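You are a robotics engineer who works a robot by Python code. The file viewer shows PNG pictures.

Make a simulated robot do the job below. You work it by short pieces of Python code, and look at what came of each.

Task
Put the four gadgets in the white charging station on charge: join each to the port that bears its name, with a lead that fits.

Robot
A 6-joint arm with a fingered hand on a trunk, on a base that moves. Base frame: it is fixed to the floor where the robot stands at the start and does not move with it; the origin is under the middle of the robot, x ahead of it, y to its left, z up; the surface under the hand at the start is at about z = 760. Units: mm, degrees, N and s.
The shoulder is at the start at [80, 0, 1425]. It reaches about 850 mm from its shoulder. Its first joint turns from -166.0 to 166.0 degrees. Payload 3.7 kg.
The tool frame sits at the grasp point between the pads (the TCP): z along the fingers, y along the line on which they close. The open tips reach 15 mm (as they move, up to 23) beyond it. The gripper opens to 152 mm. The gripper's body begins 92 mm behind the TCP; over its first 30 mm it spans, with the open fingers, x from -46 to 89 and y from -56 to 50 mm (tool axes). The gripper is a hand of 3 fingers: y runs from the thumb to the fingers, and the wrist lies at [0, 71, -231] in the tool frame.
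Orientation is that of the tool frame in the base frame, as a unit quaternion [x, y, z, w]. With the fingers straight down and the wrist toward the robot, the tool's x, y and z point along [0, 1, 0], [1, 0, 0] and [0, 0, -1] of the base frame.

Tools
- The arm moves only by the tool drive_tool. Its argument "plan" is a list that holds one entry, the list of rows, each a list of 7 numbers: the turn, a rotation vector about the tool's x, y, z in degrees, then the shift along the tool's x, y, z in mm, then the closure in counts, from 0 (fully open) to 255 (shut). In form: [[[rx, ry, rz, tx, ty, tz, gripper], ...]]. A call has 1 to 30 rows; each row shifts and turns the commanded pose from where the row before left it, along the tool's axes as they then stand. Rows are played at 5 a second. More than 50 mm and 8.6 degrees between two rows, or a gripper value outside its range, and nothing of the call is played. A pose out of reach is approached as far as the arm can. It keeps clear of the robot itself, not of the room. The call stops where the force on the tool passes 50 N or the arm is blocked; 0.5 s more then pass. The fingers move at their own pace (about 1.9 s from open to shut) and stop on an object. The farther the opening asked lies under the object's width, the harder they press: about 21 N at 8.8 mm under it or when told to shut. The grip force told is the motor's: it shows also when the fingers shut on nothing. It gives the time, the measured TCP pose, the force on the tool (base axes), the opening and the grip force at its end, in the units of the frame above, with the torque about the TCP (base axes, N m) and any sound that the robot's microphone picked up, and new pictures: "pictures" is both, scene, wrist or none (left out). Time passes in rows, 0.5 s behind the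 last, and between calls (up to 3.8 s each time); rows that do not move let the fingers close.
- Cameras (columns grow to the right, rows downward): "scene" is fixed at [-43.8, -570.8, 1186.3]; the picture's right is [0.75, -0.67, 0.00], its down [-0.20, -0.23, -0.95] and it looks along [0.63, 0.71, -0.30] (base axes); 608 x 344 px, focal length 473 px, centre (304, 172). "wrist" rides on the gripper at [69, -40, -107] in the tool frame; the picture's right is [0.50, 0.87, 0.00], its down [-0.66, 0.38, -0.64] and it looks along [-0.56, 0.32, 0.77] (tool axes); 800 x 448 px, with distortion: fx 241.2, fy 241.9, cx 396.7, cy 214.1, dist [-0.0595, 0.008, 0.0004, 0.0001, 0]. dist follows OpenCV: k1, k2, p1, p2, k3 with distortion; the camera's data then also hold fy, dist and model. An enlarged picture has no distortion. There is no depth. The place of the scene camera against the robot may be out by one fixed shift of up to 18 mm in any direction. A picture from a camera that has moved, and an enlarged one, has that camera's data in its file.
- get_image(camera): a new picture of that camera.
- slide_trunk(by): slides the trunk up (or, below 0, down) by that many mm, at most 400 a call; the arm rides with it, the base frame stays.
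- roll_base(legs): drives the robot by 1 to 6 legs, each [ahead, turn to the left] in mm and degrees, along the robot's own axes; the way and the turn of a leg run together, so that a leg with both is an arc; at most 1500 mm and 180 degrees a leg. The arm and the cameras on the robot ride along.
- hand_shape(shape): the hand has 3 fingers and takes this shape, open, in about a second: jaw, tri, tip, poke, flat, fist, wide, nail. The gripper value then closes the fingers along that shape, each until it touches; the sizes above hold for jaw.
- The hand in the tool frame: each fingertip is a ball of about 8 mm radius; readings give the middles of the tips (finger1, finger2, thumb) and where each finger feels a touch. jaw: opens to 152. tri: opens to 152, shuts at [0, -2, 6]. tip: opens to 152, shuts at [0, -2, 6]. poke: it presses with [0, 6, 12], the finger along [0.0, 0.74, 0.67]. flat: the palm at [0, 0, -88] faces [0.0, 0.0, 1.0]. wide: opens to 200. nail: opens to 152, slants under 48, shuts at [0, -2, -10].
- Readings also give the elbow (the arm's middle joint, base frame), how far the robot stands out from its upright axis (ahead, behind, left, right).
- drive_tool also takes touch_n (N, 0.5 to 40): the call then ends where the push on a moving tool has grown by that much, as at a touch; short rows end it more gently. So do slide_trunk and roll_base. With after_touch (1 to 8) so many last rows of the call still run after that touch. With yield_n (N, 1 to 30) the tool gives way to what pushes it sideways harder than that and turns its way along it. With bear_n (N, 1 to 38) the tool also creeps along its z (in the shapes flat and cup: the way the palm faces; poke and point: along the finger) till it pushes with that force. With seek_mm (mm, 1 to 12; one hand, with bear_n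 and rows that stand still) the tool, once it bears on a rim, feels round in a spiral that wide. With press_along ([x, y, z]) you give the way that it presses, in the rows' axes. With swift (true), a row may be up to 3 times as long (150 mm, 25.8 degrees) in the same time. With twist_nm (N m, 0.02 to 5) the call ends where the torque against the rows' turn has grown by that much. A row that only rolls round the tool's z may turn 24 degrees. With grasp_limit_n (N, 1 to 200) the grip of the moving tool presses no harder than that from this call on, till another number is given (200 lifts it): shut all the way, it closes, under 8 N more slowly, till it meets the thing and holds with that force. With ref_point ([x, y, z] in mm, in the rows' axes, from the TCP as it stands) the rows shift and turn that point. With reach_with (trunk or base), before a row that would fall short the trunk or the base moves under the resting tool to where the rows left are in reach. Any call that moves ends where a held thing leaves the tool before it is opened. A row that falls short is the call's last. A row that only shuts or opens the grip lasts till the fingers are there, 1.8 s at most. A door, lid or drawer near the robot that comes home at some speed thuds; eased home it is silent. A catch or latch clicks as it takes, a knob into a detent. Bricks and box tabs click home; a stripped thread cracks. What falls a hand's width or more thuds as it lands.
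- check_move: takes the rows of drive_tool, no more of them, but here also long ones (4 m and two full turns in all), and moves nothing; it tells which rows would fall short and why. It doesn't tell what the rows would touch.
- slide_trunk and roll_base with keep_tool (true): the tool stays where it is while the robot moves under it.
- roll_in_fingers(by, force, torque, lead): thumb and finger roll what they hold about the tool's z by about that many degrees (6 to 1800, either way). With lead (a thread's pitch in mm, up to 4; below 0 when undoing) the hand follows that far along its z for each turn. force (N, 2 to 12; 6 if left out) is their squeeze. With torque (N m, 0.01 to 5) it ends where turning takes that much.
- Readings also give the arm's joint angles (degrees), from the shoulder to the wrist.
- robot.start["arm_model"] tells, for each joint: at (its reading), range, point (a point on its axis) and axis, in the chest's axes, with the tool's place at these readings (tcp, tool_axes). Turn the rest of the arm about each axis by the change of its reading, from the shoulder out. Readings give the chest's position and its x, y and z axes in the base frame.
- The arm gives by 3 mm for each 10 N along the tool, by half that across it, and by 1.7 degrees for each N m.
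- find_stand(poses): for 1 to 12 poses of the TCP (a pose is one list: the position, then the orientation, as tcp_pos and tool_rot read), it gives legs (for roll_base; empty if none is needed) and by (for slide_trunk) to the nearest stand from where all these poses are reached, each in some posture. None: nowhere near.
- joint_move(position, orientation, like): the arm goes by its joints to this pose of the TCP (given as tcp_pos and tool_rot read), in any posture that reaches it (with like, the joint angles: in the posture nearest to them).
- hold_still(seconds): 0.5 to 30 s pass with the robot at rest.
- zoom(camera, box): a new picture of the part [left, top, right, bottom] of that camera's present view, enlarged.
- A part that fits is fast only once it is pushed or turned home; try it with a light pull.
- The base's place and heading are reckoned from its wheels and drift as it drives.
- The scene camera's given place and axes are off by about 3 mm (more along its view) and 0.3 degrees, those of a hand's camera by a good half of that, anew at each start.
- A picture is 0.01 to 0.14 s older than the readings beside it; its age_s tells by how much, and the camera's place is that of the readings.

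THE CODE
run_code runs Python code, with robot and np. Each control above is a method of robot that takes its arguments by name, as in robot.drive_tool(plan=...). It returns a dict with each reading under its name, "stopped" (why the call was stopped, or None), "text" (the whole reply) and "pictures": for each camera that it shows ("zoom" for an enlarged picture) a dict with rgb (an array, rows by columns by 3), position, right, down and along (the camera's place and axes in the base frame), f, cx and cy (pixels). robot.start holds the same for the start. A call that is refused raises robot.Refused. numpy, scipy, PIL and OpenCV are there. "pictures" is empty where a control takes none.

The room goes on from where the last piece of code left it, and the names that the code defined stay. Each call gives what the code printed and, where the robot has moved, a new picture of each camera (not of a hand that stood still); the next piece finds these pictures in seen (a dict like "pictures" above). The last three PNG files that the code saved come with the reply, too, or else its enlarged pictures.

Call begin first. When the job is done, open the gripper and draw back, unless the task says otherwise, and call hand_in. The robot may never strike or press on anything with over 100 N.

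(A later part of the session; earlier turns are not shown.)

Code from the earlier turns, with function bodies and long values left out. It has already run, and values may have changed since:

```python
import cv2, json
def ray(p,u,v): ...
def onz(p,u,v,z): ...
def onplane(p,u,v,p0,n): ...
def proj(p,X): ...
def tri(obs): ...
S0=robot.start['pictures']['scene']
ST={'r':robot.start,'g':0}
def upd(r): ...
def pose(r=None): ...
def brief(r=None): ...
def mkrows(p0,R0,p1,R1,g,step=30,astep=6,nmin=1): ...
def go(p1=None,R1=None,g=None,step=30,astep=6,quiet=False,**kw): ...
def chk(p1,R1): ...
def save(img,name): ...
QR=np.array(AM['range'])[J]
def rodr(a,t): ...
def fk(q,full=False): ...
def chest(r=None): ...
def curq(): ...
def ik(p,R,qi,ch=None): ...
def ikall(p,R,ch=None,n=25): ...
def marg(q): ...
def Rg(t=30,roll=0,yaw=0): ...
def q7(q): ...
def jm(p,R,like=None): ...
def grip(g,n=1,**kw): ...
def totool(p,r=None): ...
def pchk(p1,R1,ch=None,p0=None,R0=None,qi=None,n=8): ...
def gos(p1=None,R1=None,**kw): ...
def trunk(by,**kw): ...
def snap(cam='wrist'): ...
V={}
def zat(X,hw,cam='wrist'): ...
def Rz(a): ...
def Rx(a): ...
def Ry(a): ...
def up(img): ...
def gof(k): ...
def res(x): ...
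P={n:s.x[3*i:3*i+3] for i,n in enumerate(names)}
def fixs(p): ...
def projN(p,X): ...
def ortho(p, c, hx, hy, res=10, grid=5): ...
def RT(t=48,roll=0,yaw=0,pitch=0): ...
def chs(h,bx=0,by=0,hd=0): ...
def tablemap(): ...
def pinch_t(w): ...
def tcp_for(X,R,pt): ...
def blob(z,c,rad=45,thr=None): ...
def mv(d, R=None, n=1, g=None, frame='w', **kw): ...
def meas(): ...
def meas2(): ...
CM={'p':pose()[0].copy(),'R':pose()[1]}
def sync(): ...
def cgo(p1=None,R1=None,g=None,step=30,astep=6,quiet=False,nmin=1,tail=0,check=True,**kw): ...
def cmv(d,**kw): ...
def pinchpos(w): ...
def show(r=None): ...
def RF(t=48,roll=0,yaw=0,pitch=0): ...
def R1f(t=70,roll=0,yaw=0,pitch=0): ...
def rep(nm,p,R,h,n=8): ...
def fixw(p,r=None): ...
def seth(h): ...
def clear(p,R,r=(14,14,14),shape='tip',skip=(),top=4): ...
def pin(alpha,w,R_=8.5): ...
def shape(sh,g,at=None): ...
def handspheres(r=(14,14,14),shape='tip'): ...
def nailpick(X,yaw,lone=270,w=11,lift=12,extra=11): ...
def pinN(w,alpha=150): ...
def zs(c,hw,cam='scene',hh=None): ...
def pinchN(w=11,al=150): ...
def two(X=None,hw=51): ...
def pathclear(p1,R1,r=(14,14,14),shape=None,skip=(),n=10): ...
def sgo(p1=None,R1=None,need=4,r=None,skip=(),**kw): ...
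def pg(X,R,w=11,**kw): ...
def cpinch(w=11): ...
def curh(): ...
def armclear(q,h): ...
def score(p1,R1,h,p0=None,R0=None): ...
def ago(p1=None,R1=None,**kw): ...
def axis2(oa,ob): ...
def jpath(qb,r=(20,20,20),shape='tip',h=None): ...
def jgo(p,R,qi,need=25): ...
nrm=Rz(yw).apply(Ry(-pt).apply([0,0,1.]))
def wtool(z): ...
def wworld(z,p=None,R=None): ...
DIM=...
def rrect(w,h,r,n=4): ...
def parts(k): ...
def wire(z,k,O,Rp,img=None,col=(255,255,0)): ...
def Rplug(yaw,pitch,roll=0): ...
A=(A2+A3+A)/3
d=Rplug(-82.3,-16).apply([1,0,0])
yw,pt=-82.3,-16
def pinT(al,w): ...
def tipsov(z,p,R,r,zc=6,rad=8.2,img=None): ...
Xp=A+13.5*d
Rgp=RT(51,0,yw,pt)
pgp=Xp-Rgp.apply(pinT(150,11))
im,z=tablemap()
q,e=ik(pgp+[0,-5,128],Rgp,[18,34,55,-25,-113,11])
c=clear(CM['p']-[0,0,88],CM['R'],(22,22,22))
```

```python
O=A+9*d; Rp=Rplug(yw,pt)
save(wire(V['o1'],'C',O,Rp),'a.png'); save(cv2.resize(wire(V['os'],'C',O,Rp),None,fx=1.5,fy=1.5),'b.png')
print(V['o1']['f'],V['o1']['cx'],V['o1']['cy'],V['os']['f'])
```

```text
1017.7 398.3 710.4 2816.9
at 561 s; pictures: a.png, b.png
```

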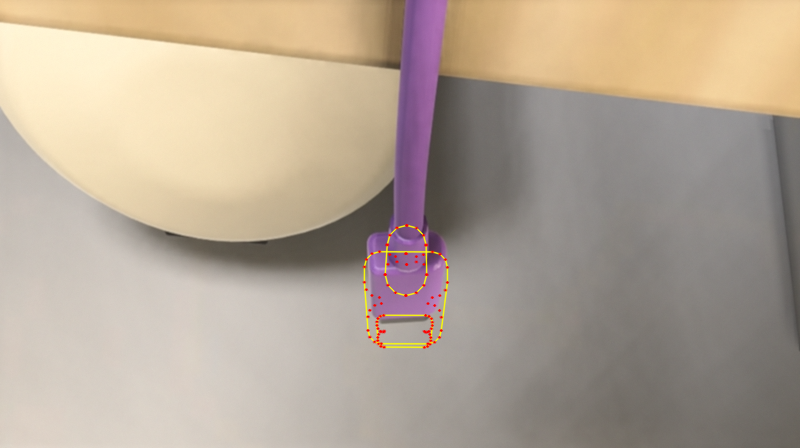

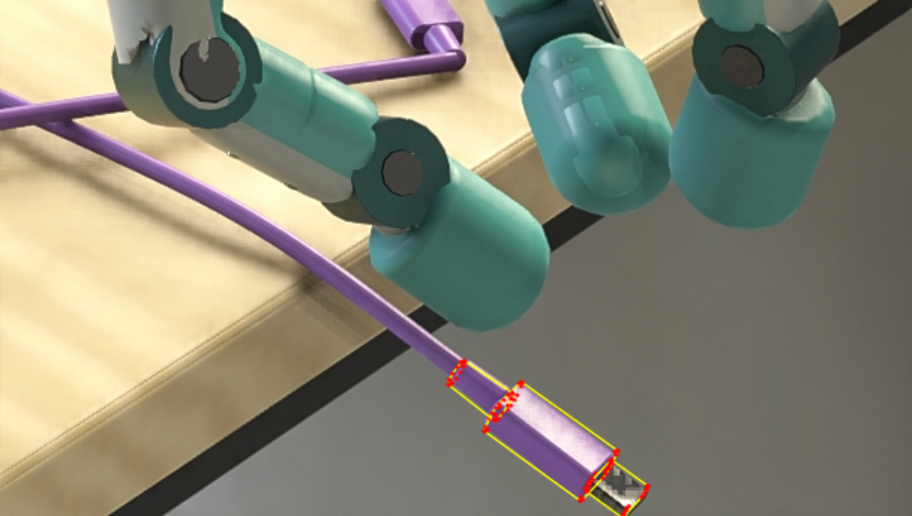

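```python
sgo(pgp+[0,-2,20],Rgp,tail=2); brief()
V['o2']=wworld(zs([397,175],90,'wrist')); V['os']=fixs(zs(proj(fixs(S0),A+[0,0,12]),51))
O2=O-2.5*nrm
rr=np.mean([np.hypot(t[0],t[1]) for t in ST['r']['fingertips']]);print(rr,ST['r']['fingertips'])
save(tipsov(V['o2'],CM['p'],CM['R'],rr,img=wire(V['o2'],'C',O2,Rp)),'a.png'); save(cv2.resize(tipsov(V['os'],CM['p'],CM['R'],rr,img=wire(V['os'],'C',O2,Rp)),None,fx=1.5,fy=1.5),'b.png')
```

```text
t 561.2 stop: None | p [ 485.5 -256.6  784.5] | F [-0.2, -0.1, 0.3] T [-0.01, 0.03, 0.02] | w 28.4 gf 0.2 | q [18.0, 34.6, 0.0, 45.0, -24.2, -105.5, 14.2]
    {'mean force': [0.05, -0.2, -0.59], 'fingertips': [[18.7, 10.1, 5.7], [-19.8, 11.3, 5.6], [0.3, -21.4, 6.0]], "joints allow a turn about the tool's z of": [160.0, -180.0]}
21.817641779992826 [[18.7, 10.1, 5.7], [-19.8, 11.3, 5.6], [0.3, -21.4, 6.0]]
at 561 s; pictures: scene, wrist, a.png, b.png
```

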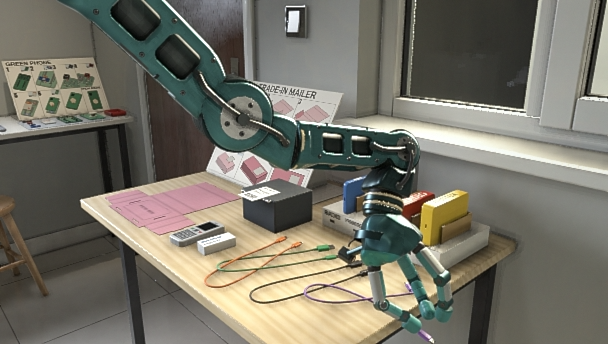

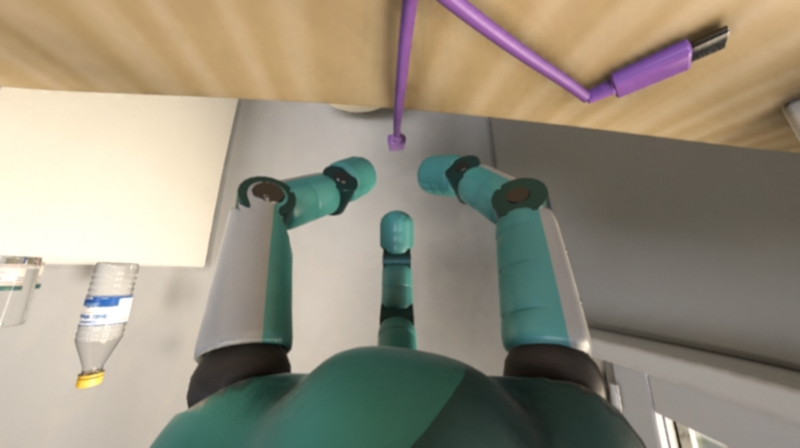

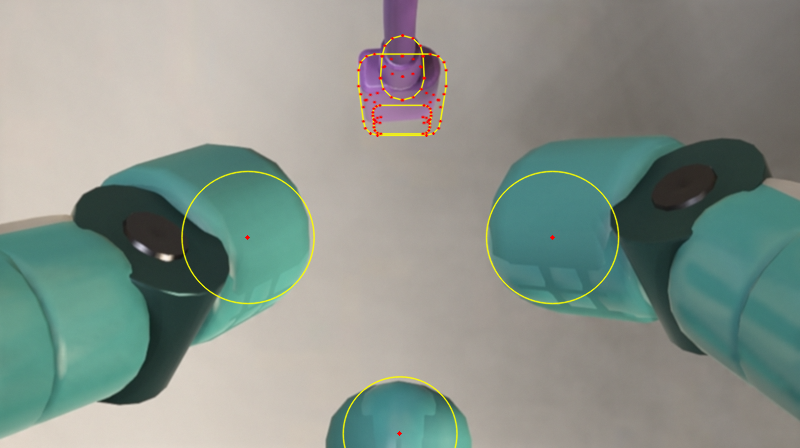

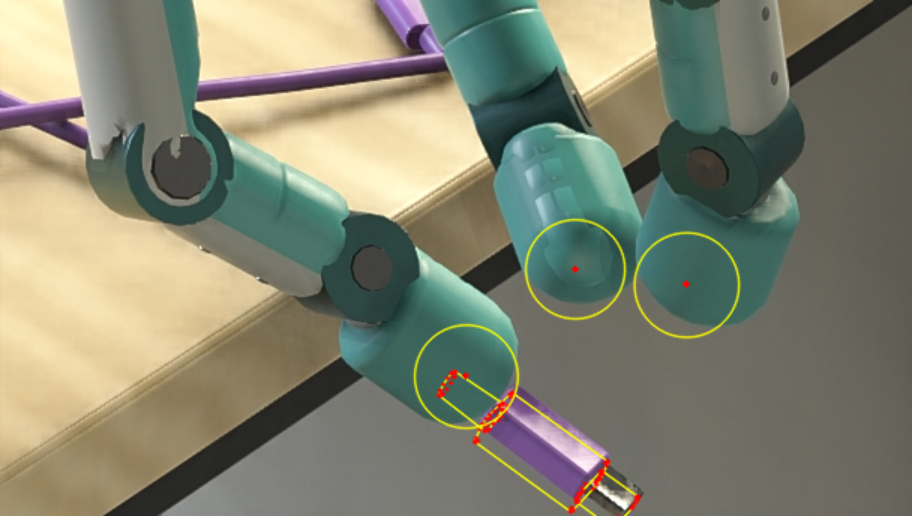

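```python
pt=-18; Rp=Rplug(yw,pt); d=Rp.apply([1,0,0]); nrm=Rp.apply([0,0,1])
O3=onplane(V['o2'],400,68,O2,d); print(O3,O3-O2)
Rgp=RT(50,0,yw,pt)
Xp=O3+4.5*d-0.2*nrm
pgp=tcp_for(Xp,Rgp,pinT(150,10.5)); print(pgp,clear(pgp,Rgp,(19,19,19)),clear(pgp,Rgp,(14.7,7.3,14.7)))
cgo(pgp+[0,0,10],Rgp,g=214,tail=2,quiet=True)
r=cgo(pgp,step=2.5,tail=2,touch_n=3); show()
V['o3']=wworld(zs([397,185],67,'wrist')); V['os']=fixs(zs(proj(fixs(S0),O3),51))
rr=np.mean([np.hypot(t[0],t[1]) for t in ST['r']['fingertips']]);print(rr,ST['r']['fingertips'])
im=tipsov(V['o3'],CM['p'],CM['R'],rr,img=wire(V['o3'],'C',O3,Rp)); 
u=proj(V['o3'],CM['p']+CM['R'].apply(pinT(150,10.5))); cv2.line(im,(int(u[0]-80),int(u[1])),(int(u[0]+80),int(u[1])),(0,255,0),1)
save(im,'a.png'); save(cv2.resize(V['os']['rgb'],None,fx=1.5,fy=1.5),'b.png')
```

```text
[ 483.19 -247.44  751.65] [-0.29  0.33 -1.13]
[ 484.1  -254.13  759.91] [(1.2, 'table', 'f11'), (8.5, 'table', 'th1'), (9.5, 'table', 'f12'), (10.5, 'table', 'th2')] [(2.5, 'table', 'f11'), (9.1, 'table', 'th1'), (9.4, 'table', 'f12'), (10.5, 'table', 'th2')]
t 563.6 stop: None | p [ 483.3 -254.9  760. ] | F [0.5, 0.5, 0.7] T [0.03, 0.02, -0.01] | w 24.2 gf 0.1 | q [19.0, 39.2, 0.0, 31.3, -21.7, -98.0, 15.7]
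    {'mean force': [0.07, 0.15, -0.19], 'fingertips': [[16.7, 9.8, 6.2], [-18.0, 9.9, 5.7], [-0.8, -21.5, 6.1]], "joints allow a turn about the tool's z of": [160.0, -60.0]}
    read-cmd [-0.8  -0.77  0.09] [ 0.05 -0.26 -0.28]
z [483.3, -254.9, 760.0] F [0.07, 0.15, -0.19] w 24.2 gf 0.1 tips [[16.7, 9.8, 6.2], [-18.0, 9.9, 5.7], [-0.8, -21.5, 6.1]] touch None 
20.47362326870863 [[16.7, 9.8, 6.2], [-18.0, 9.9, 5.7], [-0.8, -21.5, 6.1]]
at 564 s; pictures: scene, wrist, a.png, b.png
```

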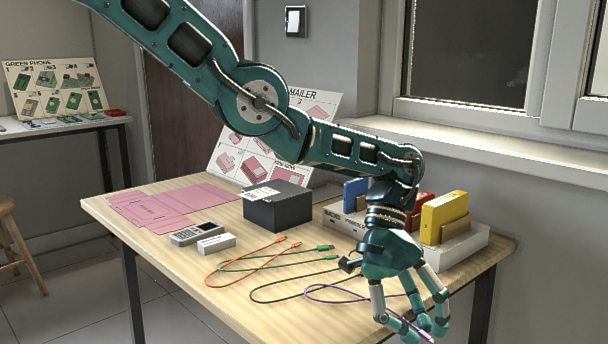

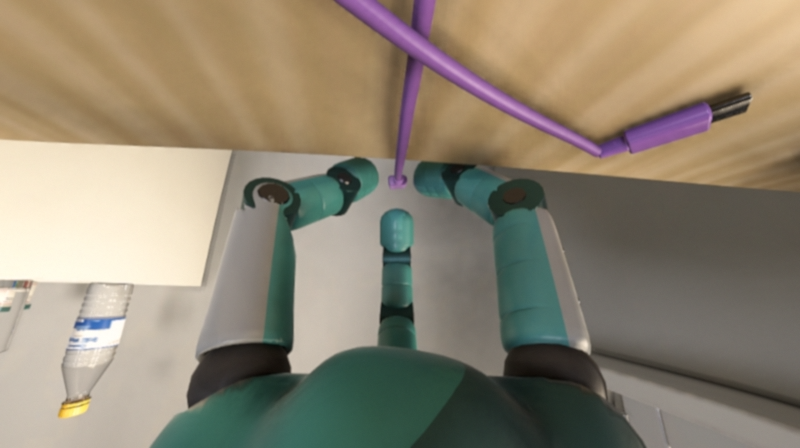

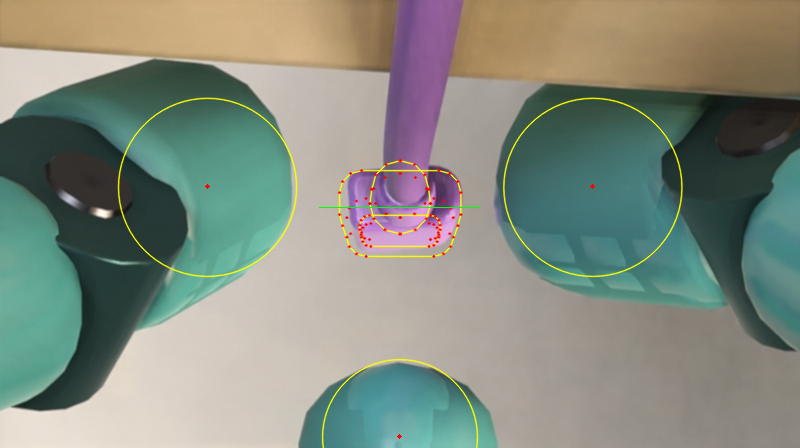

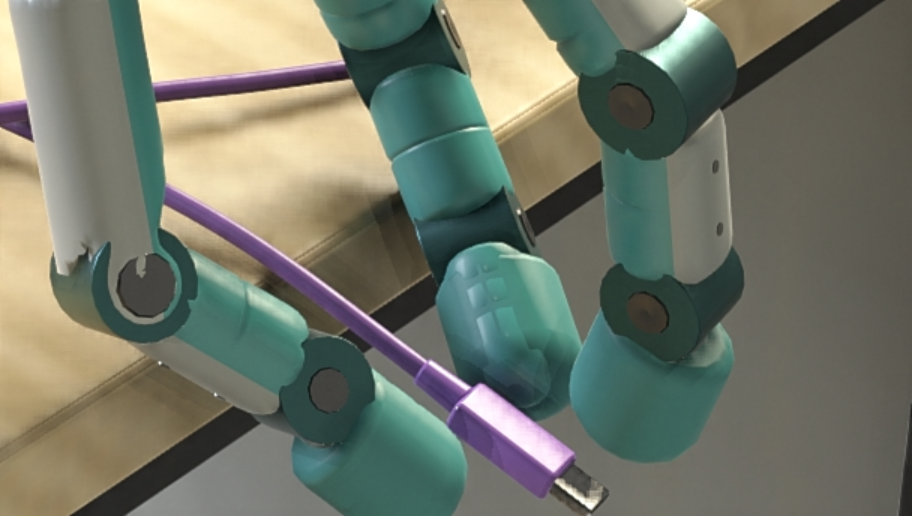

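```python
z=wworld(zs([397,185],34,'wrist')); im=z['rgb'].copy()
u=proj(z,CM['p']+CM['R'].apply(pinT(150,10.5))); print(u,z['f']); cv2.line(im,(int(u[0]-160),int(u[1])),(int(u[0]-130),int(u[1])),(0,255,0),1);cv2.line(im,(int(u[0]+160),int(u[1])),(int(u[0]+130),int(u[1])),(0,255,0),1)
save(im,'a.png')
save(cv2.resize(tipsov(V['os'],CM['p'],CM['R'],20.,img=wire(V['os'],'C',O3,Rp)),None,fx=1.5,fy=1.5),'b.png')
```

```text
[399.56 188.27] 2828.6
at 564 s; pictures: a.png, b.png
```

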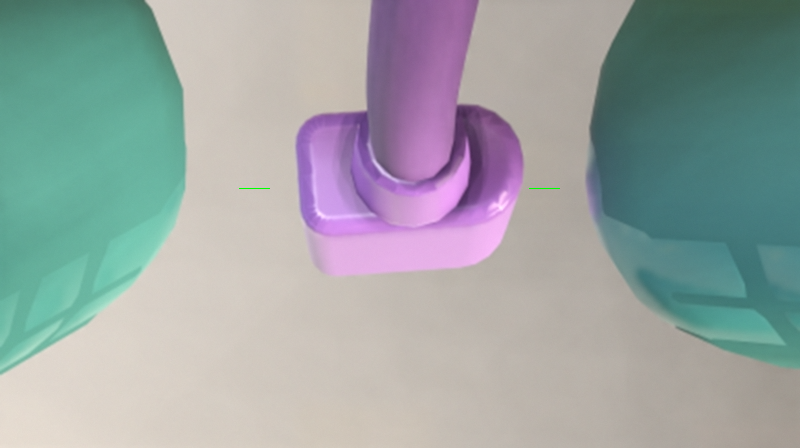

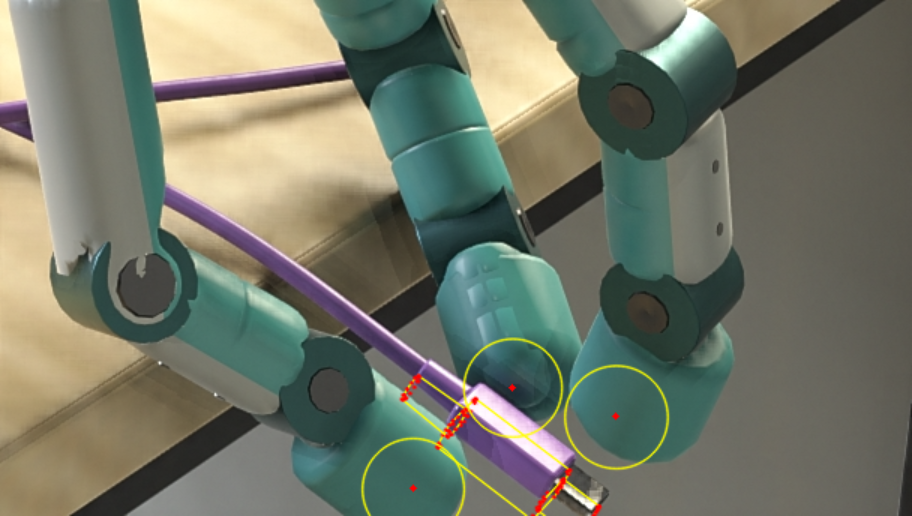

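```python
cmv(-1.3*nrm+0.7*Rp.apply([0,1,0]),tail=2,quiet=True); show()
grip(228,3,grasp_limit_n=5); show()
a=zs([397,185],34,'wrist')['rgb']; save(a,'a.png')
```

```text
z [485.2, -254.4, 758.4] F [0.05, -1.01, 0.79] w 24.2 gf 0.0 tips [[16.7, 9.8, 6.2], [-18.0, 9.9, 5.7], [-0.8, -21.5, 6.1]] touch [[45.1, 17.6, -19.3], None, None] 
z [483.8, -254.0, 759.2] F [0.09, -0.29, 0.3] w 18.2 gf 4.9 tips [[10.9, 7.0, 3.8], [-9.2, 5.1, 2.8], [-0.3, -13.9, 4.8]] touch [[8.9, 1.4, 4.2], None, [3.3, -8.2, 4.2]]
at 566 s; pictures: scene, wrist, a.png
```

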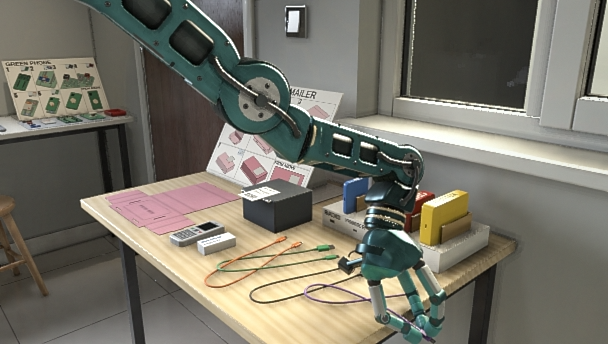

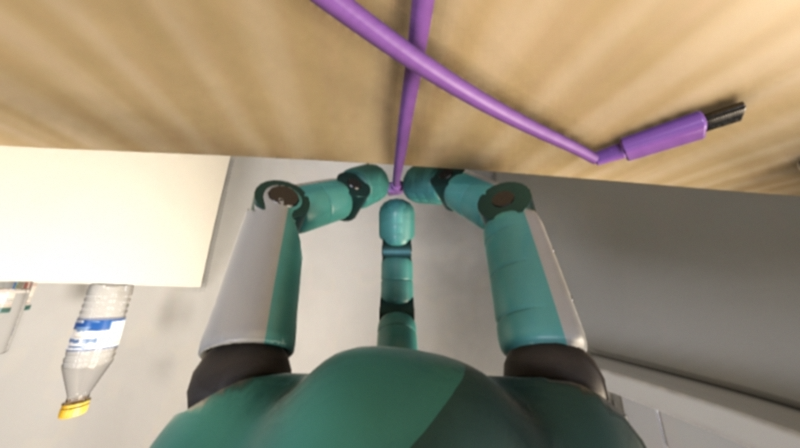

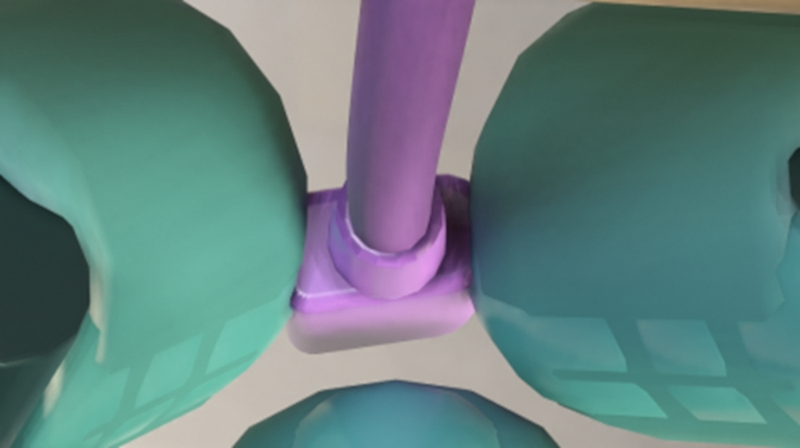

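```python
r=cmv([0,0,8],step=4,tail=2,quiet=True); show()
a=zs([397,185],34,'wrist')['rgb']; save(a,'a.png')
V['os']=fixs(zs(proj(fixs(S0),O3+[0,0,10]),40)); save(cv2.resize(V['os']['rgb'],None,fx=1.5,fy=1.5),'b.png')
```

```text
z [484.7, -253.4, 766.4] F [0.11, 0.08, -0.06] w 18.2 gf 4.7 tips [[10.9, 7.0, 3.8], [-9.2, 5.1, 2.8], [-0.3, -13.9, 4.8]] touch [[9.0, 1.0, 4.9], None, [2.6, -7.9, 4.7]]
at 567 s; pictures: scene, wrist, a.png, b.png
```

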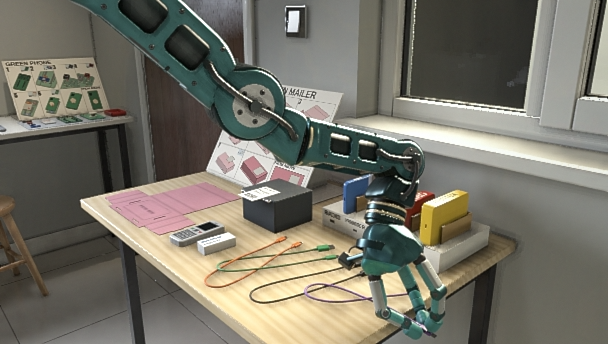

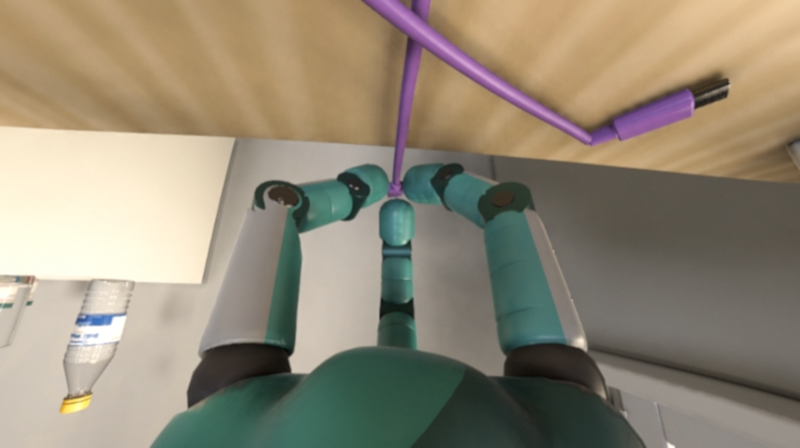

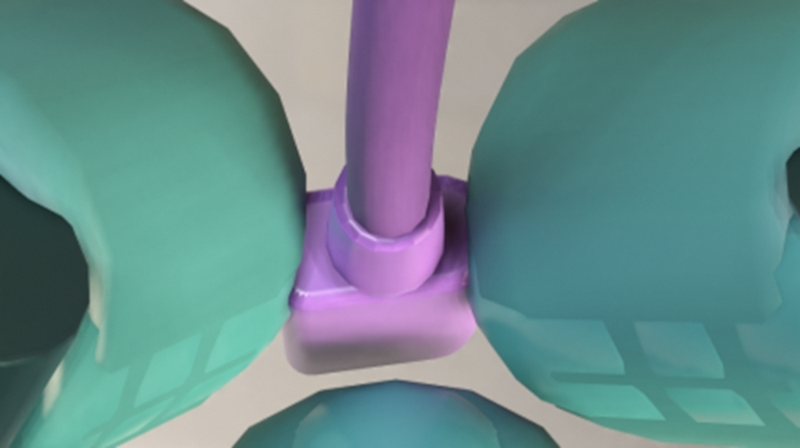

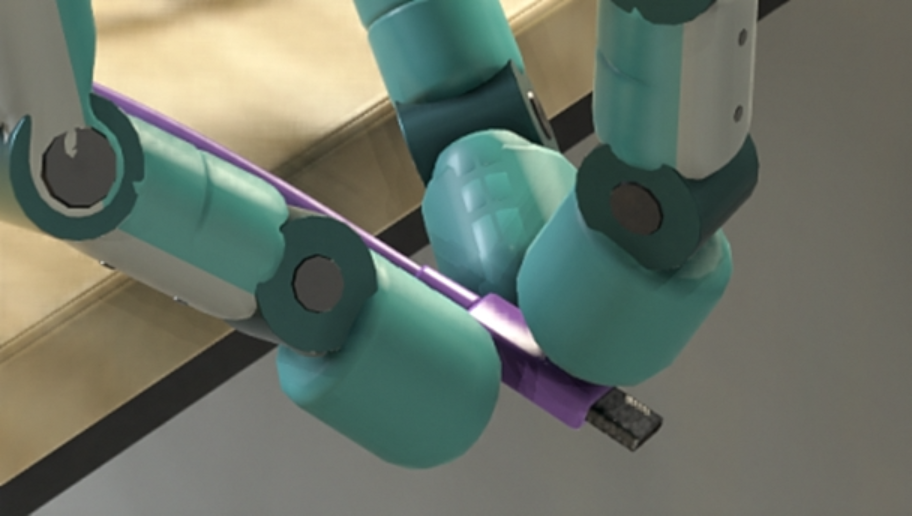

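```python
grip(235,3,grasp_limit_n=5); show()
a=zs([397,185],34,'wrist')['rgb']; save(a,'a.png')
V['os']=fixs(zs(proj(fixs(S0),O3+[0,0,10]),40)); save(cv2.resize(V['os']['rgb'],None,fx=1.5,fy=1.5),'b.png')
```

```text
z [484.8, -253.4, 766.5] F [0.0, -0.01, 0.02] w 18.2 gf 4.7 tips [[10.9, 7.0, 3.8], [-9.2, 5.1, 2.8], [-0.3, -13.9, 4.8]] touch [[9.7, 0.7, 4.8], None, [3.2, -7.9, 4.5]]
at 568 s; pictures: scene, wrist, a.png, b.png
```

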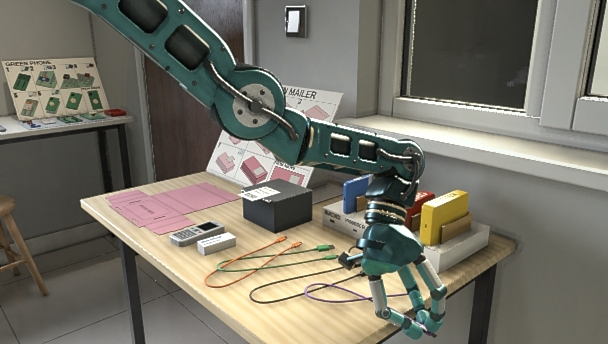

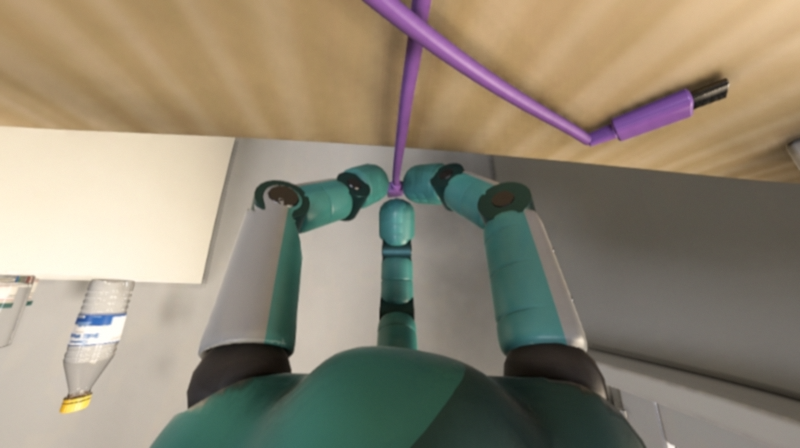

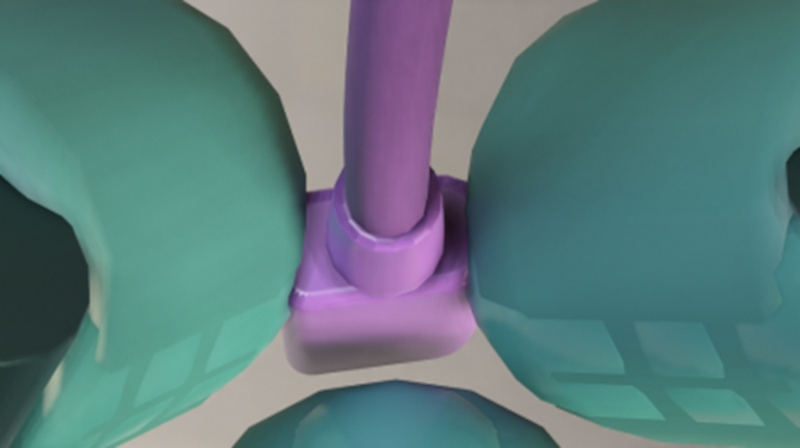

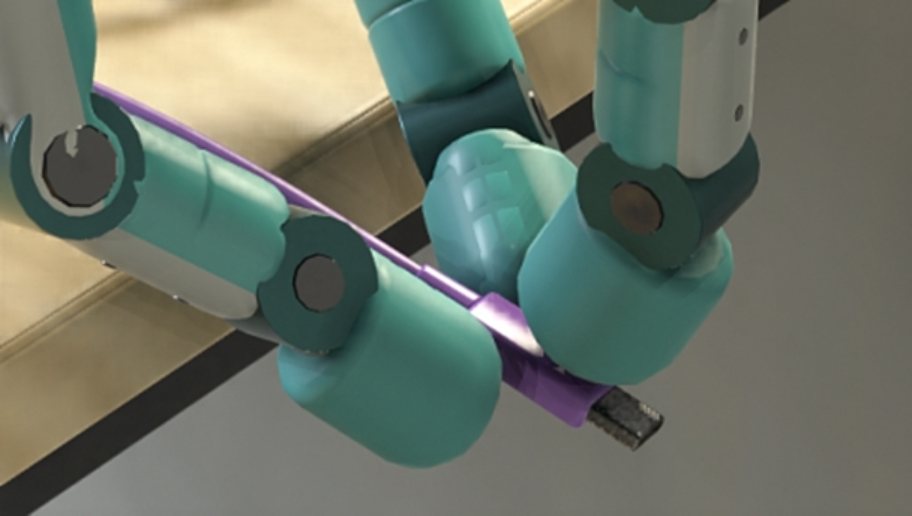

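```python
def held():
    r=ST['r']
    if r['stopped']: raise Exception(r['stopped'])
    if r['grip_force']<2.5: raise Exception('grip lost')
W=[([500,-240,800],RT(50,0,-75,-12)),([540,-215,805],RT(50,0,-50,-8)),([565,-140,810],RT(50,0,-20,-4)),([580,-48,805],RT(50,0,0,0)),([612,-48,790],RT(55,0,0,0))]
for h in (1260,1290,1310,1335):
    q=curq();out=[]
    for p,R in W:
        q,e=ik(p,R,q,chs(h)); out.append((q.round().tolist(),round(e,1),round(armclear(q,h))))
    print(h,out)
for p,R in W: print(clear(np.array(p),R,(13,10.5,13),top=2))
```

```text
1260 [([15.0, 32.0, 64.0, -32.0, -115.0, 3.0], np.float64(30.9), 77), ([10.0, 24.0, 82.0, -40.0, -111.0, -21.0], np.float64(0.0), 107), ([5.0, 14.0, 96.0, -39.0, -96.0, -40.0], np.float64(0.0), 132), ([-2.0, 9.0, 100.0, -35.0, -84.0, -47.0], np.float64(0.0), 128), ([-2.0, 11.0, 91.0, -36.0, -74.0, -40.0], np.float64(0.0), 118)]
1290 [([14.0, 30.0, 63.0, -31.0, -115.0, 4.0], np.float64(9.2), 94), ([10.0, 23.0, 76.0, -39.0, -106.0, -16.0], np.float64(0.0), 107), ([5.0, 13.0, 91.0, -38.0, -91.0, -36.0], np.float64(0.0), 141), ([-2.0, 8.0, 94.0, -36.0, -79.0, -43.0], np.float64(0.0), 146), ([-2.0, 11.0, 84.0, -38.0, -69.0, -35.0], np.float64(0.0), 127)]
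1310 [([14.0, 30.0, 61.0, -30.0, -113.0, 6.0], np.float64(0.0), 101), ([10.0, 23.0, 72.0, -38.0, -103.0, -14.0], np.float64(0.0), 107), ([5.0, 13.0, 87.0, -39.0, -88.0, -34.0], np.float64(0.0), 141), ([-2.0, 8.0, 90.0, -36.0, -76.0, -40.0], np.float64(0.0), 153), ([-2.0, 11.0, 80.0, -39.0, -66.0, -32.0], np.float64(0.0), 127)]
1335 [([14.0, 31.0, 54.0, -29.0, -108.0, 9.0], np.float64(0.0), 101), ([10.0, 24.0, 66.0, -38.0, -98.0, -10.0], np.float64(0.0), 107), ([5.0, 13.0, 81.0, -39.0, -83.0, -30.0], np.float64(0.0), 141), ([-2.0, 8.0, 85.0, -37.0, -71.0, -37.0], np.float64(0.0), 153), ([-2.0, 12.0, 73.0, -41.0, -61.0, -28.0], np.float64(0.0), 127)]
[(28.6, 'table', 'f10'), (28.9, 'table', 'f11')]
[(26.4, 'table', 'f10'), (28.2, 'table', 'th0')]
[(31.5, 'table', 'f10'), (31.5, 'table', 'th0')]
[(26.5, 'table', 'f10'), (26.5, 'table', 'th0')]
[(2.7, 'station', 'f20'), (6.8, 'table', 'cam')]
at 568 s; pictures: none, as the robot has not moved
```

```python
for p,R in W[:2]:
    sgo(p,R,step=12,astep=4); held()
show()
save(zs([397,185],34,'wrist')['rgb'],'a.png')
V['os']=fixs(zs(proj(fixs(S0),CM['p']),40)); save(cv2.resize(V['os']['rgb'],None,fx=1.5,fy=1.5),'b.png')
```

```text
z [540.1, -213.5, 805.0] F [0.9, 0.8, -0.1] w 18.2 gf 4.9 tips [[10.9, 7.0, 3.8], [-9.2, 5.1, 2.8], [-0.3, -13.9, 4.8]] touch [[8.9, 0.6, 4.5], None, [3.3, -6.9, 3.5]]
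at 571 s; pictures: scene, wrist, a.png, b.png
```

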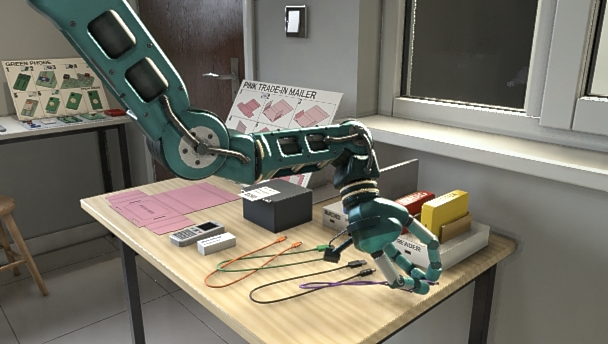

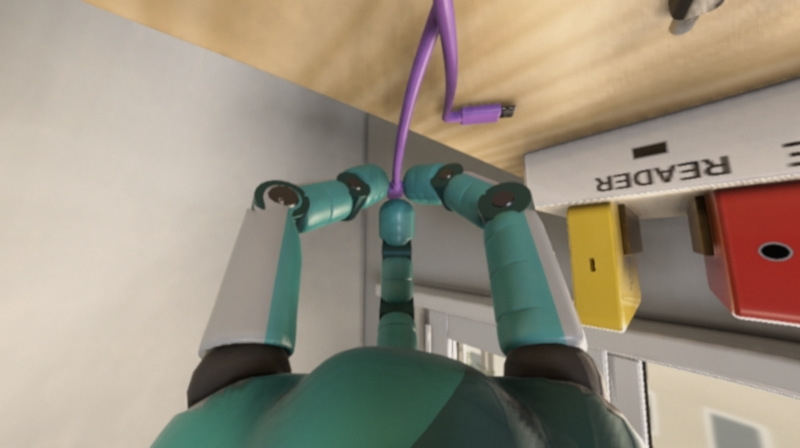

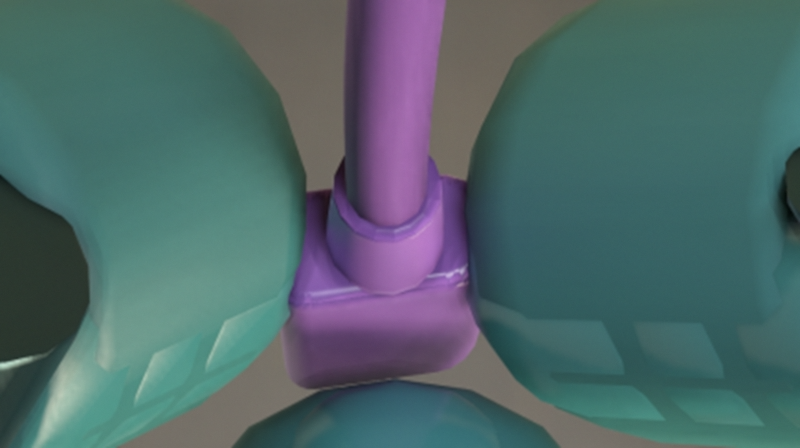

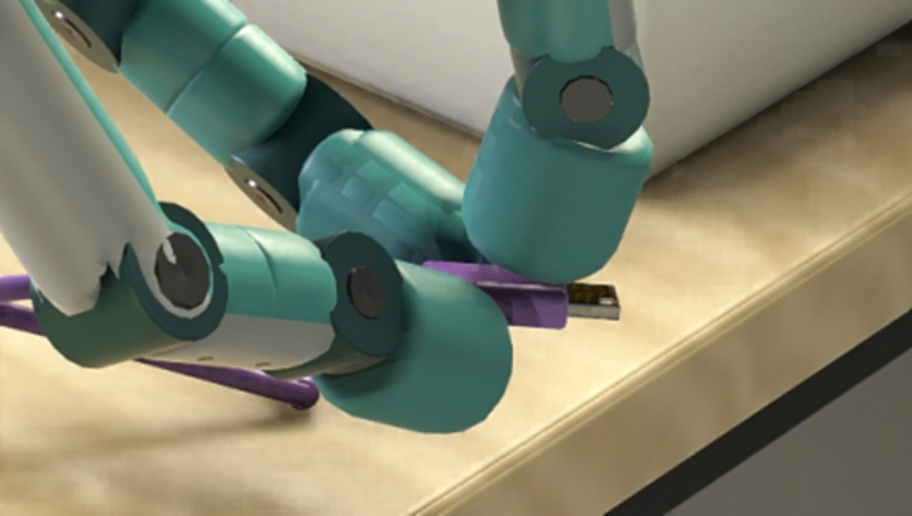

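```python
for p,R in [([565,-150,800],RT(50,0,-25,-4)),([575,-70,795],RT(50,0,-3,0))]:
    sgo(p,R,step=12,astep=4); held()
show()
def look(X=None,hw=40):
    a=zs([397,185],34,'wrist'); V['w']=wworld(a); save(a['rgb'],'a.png')
    V['os']=fixs(zs(proj(fixs(S0),CM['p'] if X is None else X),hw)); save(cv2.resize(V['os']['rgb'],None,fx=1.5,fy=1.5,interpolation=cv2.INTER_CUBIC),'b.png')
look()
```

```text
z [575.5, -69.7, 796.5] F [-0.5, 0.2, -0.4] w 16.6 gf 4.9 tips [[10.6, 6.0, 5.0], [-8.4, 4.0, 2.6], [-0.3, -13.9, 4.8]] touch [[8.6, -0.5, 5.2], None, [3.1, -9.8, 5.2]]
at 575 s; pictures: scene, wrist, a.png, b.png
```

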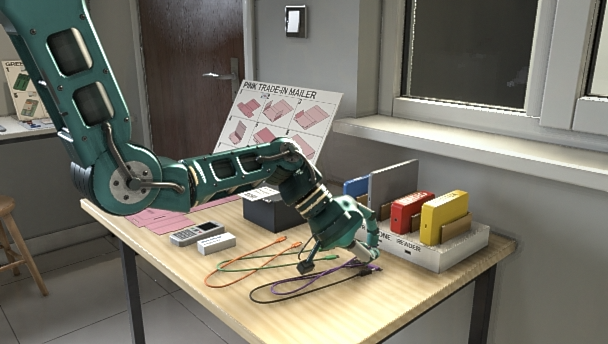

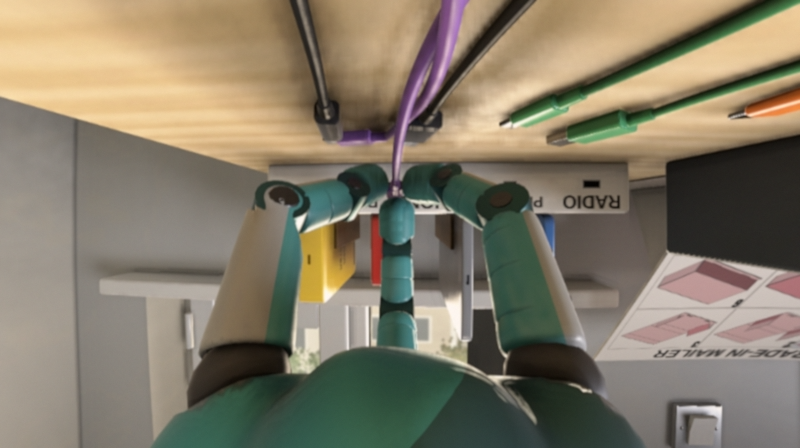

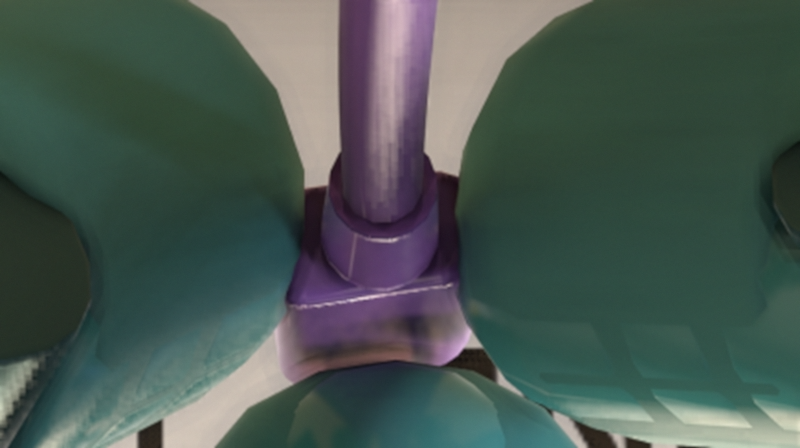

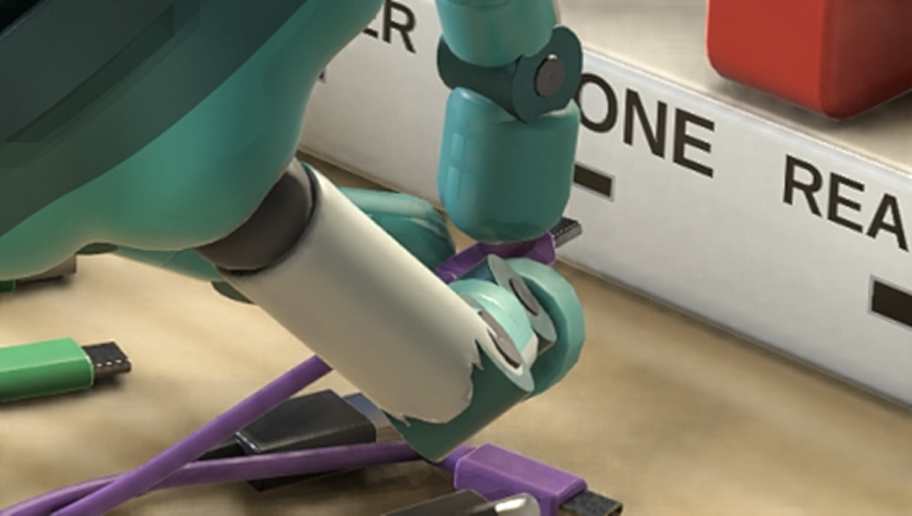

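```python
grip(250,4,grasp_limit_n=7.5); show(); look()
```

```text
z [575.4, -70.1, 796.3] F [0.0, 0.08, -0.12] w 13.0 gf 7.3 tips [[10.1, 6.0, 4.6], [-5.3, 2.1, 2.4], [-0.3, -13.9, 4.8]] touch [[8.2, 1.1, 4.9], [-2.0, 0.0, 8.6], [3.1, -7.8, 5.0]]
at 576 s; pictures: scene, wrist, a.png, b.png
```

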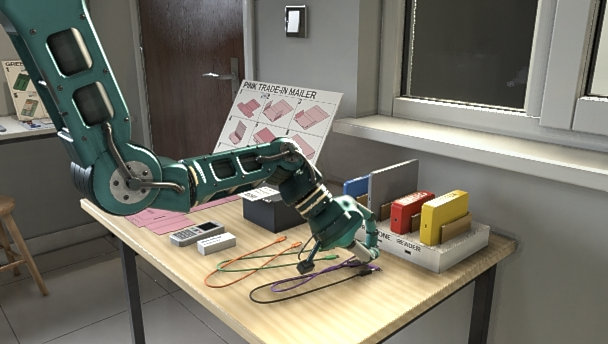

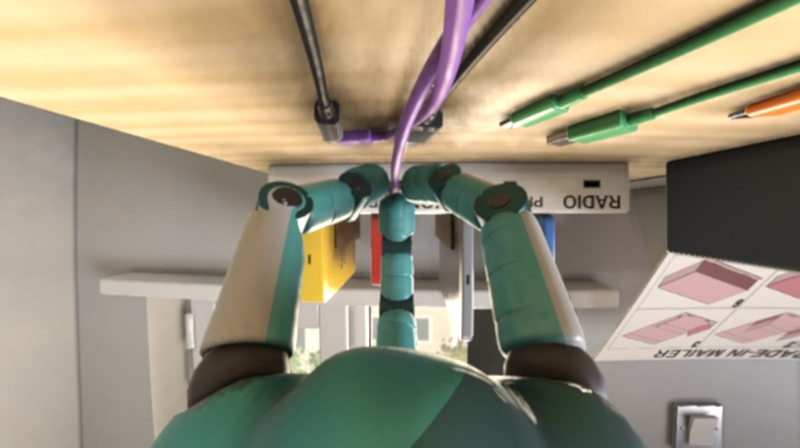

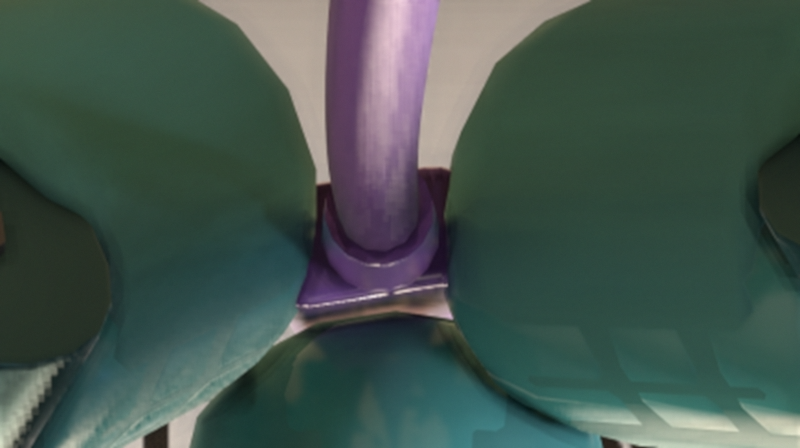

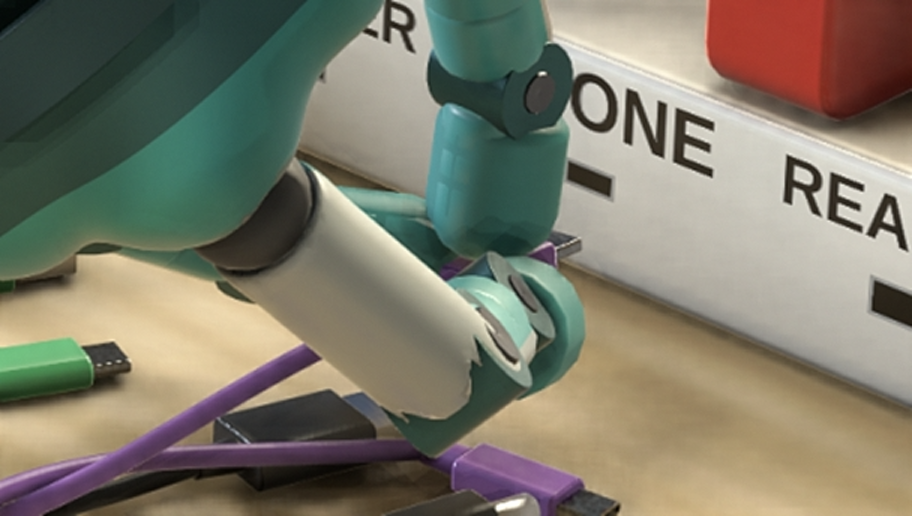

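```python
def inhand(z,uv,teff,yaw,roll,back=4.0,Rf=RT,lower=(0,2)):
    zt=wtool(z); Rtp=Rf(teff).inv()*Rplug(yaw,0,roll); tips=np.array(ST['r']['fingertips']); m=tips[list(lower)].mean(0)
    ax=Rtp.apply([1,0,0]); O=onplane(zt,uv[0],uv[1],m-back*ax,ax); return O,Rtp
def plugw(p=None,R=None):
    if p is None: p,R=CM['p'],CM['R']
    return p+R.apply(H['O']),R*H['R']
def nose():
    O,Rp=plugw(); D=DIM[H['k']]; return O+Rp.apply([D['L']+D['ml'],0,0])
def handfor(N,Rp):
    D=DIM[H['k']]; R=Rp*H['R'].inv(); O=np.array(N,float)-Rp.apply([D['L']+D['ml'],0,0]); return O-R.apply(H['O']),R
DIM['C']['W']=10.2
H={'k':'C'}; H['O'],H['R']=inhand(V['w'],(382,237),49,0.6,-7.5); print(H['O'],nose())
p,R=handfor(P['pPHONE']+[-18,0,15],Rplug(0,0,0)); print(p,clear(p,R,(12,6,13)))
p2,R2=handfor(P['pPHONE']+[3,0,0],Rplug(0,0,0)); print(p2,clear(p2,R2,(12,6,13),top=6))
sgo(p,R,step=10,astep=3,tail=2); held(); show()
z=wworld(zs([397,170],67,'wrist')); V['w']=z; im=wire(z,'C',*plugw()); u=proj(z,P['pPHONE']); cv2.circle(im,tuple(u.astype(int)),4,(0,255,0),1); save(im,'a.png'); print(u)
z=fixs(zs(proj(fixs(S0),P['pPHONE']+[-10,0,8]),34)); V['os']=z; im=wire(z,'C',*plugw()); u=proj(z,P['pPHONE']); cv2.circle(im,tuple(u.astype(int)),4,(0,255,0),1); save(cv2.resize(im,None,fx=1.5,fy=1.5),'b.png')
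```

```text
[ 6.86 -4.89  1.28] [595.23 -71.61 788.19]
[597.41 -48.3  803.91] [(19.9, 'station', 'f20'), (23.9, 'red', 'f21'), (24.0, 'table', 'th0'), (25.0, 'table', 'th1')]
[618.41 -48.3  788.91] [(-1.4, 'station', 'f20'), (5.2, 'station', 'f21'), (6.6, 'station', 'f10'), (7.2, 'station', 'th0'), (8.0, 'red', 'f21'), (9.0, 'table', 'th0')]
z [599.5, -50.1, 805.5] F [0.06, 0.14, -0.35] w 14.3 gf 7.6 tips [[10.1, 6.0, 4.6], [-5.9, 3.1, 1.6], [-0.3, -13.9, 4.8]] touch [[8.2, 1.2, 5.1], [-2.7, -0.2, 10.1], [2.4, -8.0, 4.9]] 
[379.96 245.41]
at 578 s; pictures: scene, wrist, a.png, b.png
```

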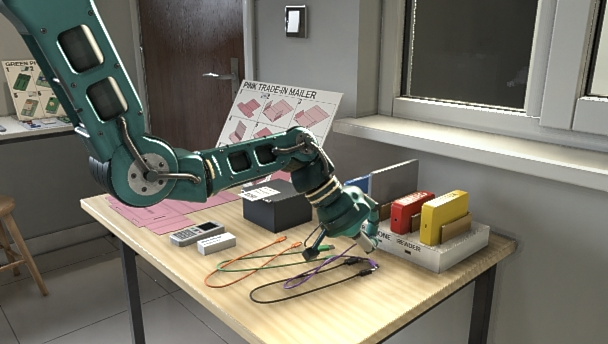

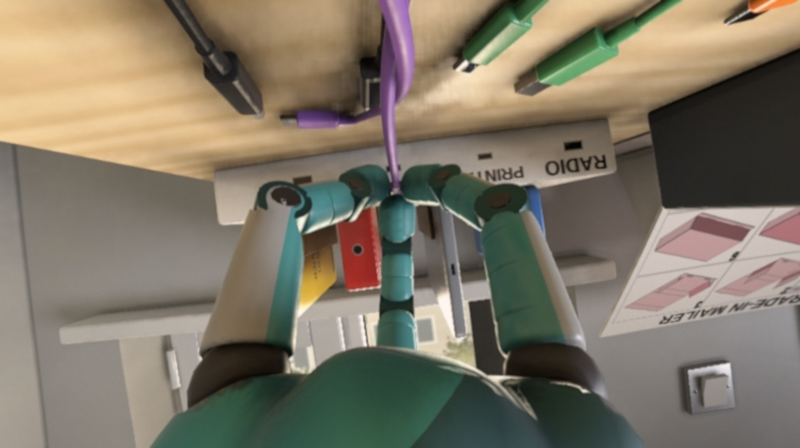

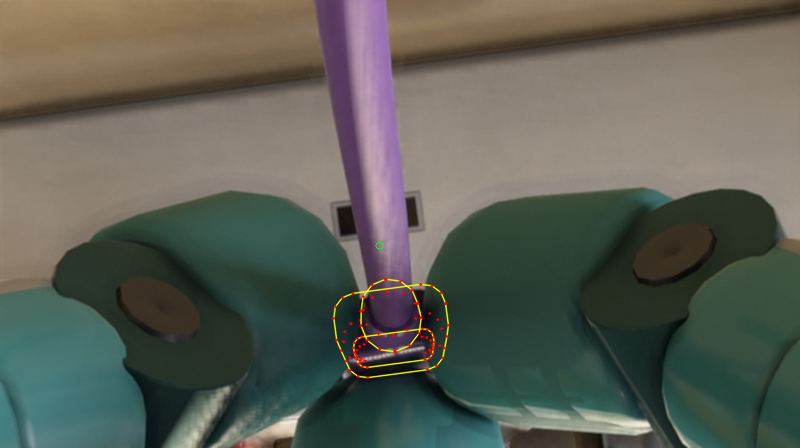

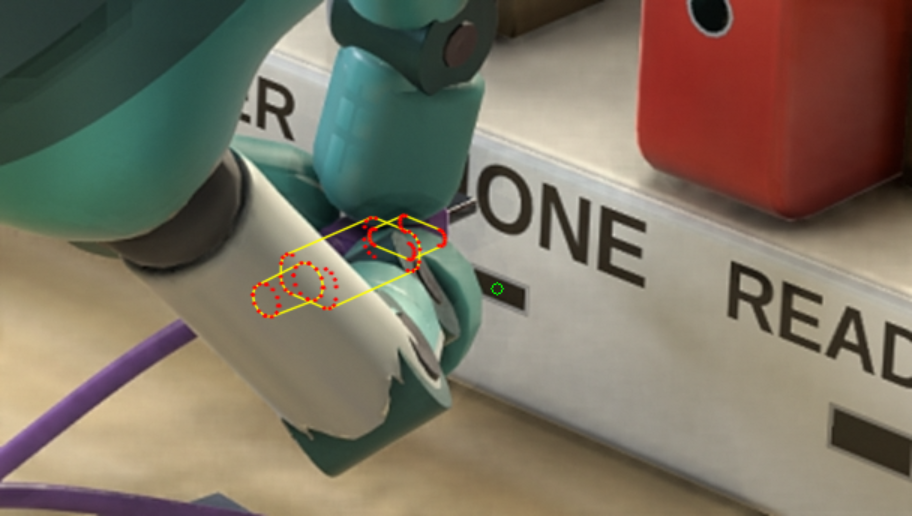

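```python
full=snap('wrist'); fw=wworld(full); tiles=[]; Z={}
for k in ('pRADIO','pPRINTER','pPHONE','pREADER','red','grey'):
    c=proj(fw,P[k]); z=zs(c,34,'wrist'); Z[k]=z; zw=wworld(z); u=proj(zw,P[k]); b=blob(z,u,rad=110); print(k,u.round(),b)
    im=z['rgb'].copy(); cv2.circle(im,tuple(u.astype(int)),5,(0,255,0),2)
    if b: cv2.circle(im,tuple(b[1].astype(int)),5,(255,0,0),2)
    tiles.append(cv2.resize(im,None,fx=.5,fy=.5,interpolation=cv2.INTER_AREA))
save(np.vstack([np.hstack(tiles[:3]),np.hstack(tiles[3:])]),'a.png')
```

```text
pRADIO [392. 228.] (np.float64(53.10520415365375), array([408.85, 177.68]), (np.int32(210), np.int32(112), np.int32(17426)))
pPRINTER [394. 227.] (np.float64(56.21585362209968), array([403.39, 171.11]), (np.int32(162), np.int32(79), np.int32(9391)))
pPHONE [401. 225.] (np.float64(80.91078451675537), array([335.18, 177.8 ]), (np.int32(39), np.int32(61), np.int32(1747)))
pREADER [404. 226.] None
red [403. 222.] (np.float64(45.92471163247844), array([395.1, 176.8]), (np.int32(107), np.int32(105), np.int32(8364)))
grey [396. 222.] None
at 579 s; pictures: a.png
```

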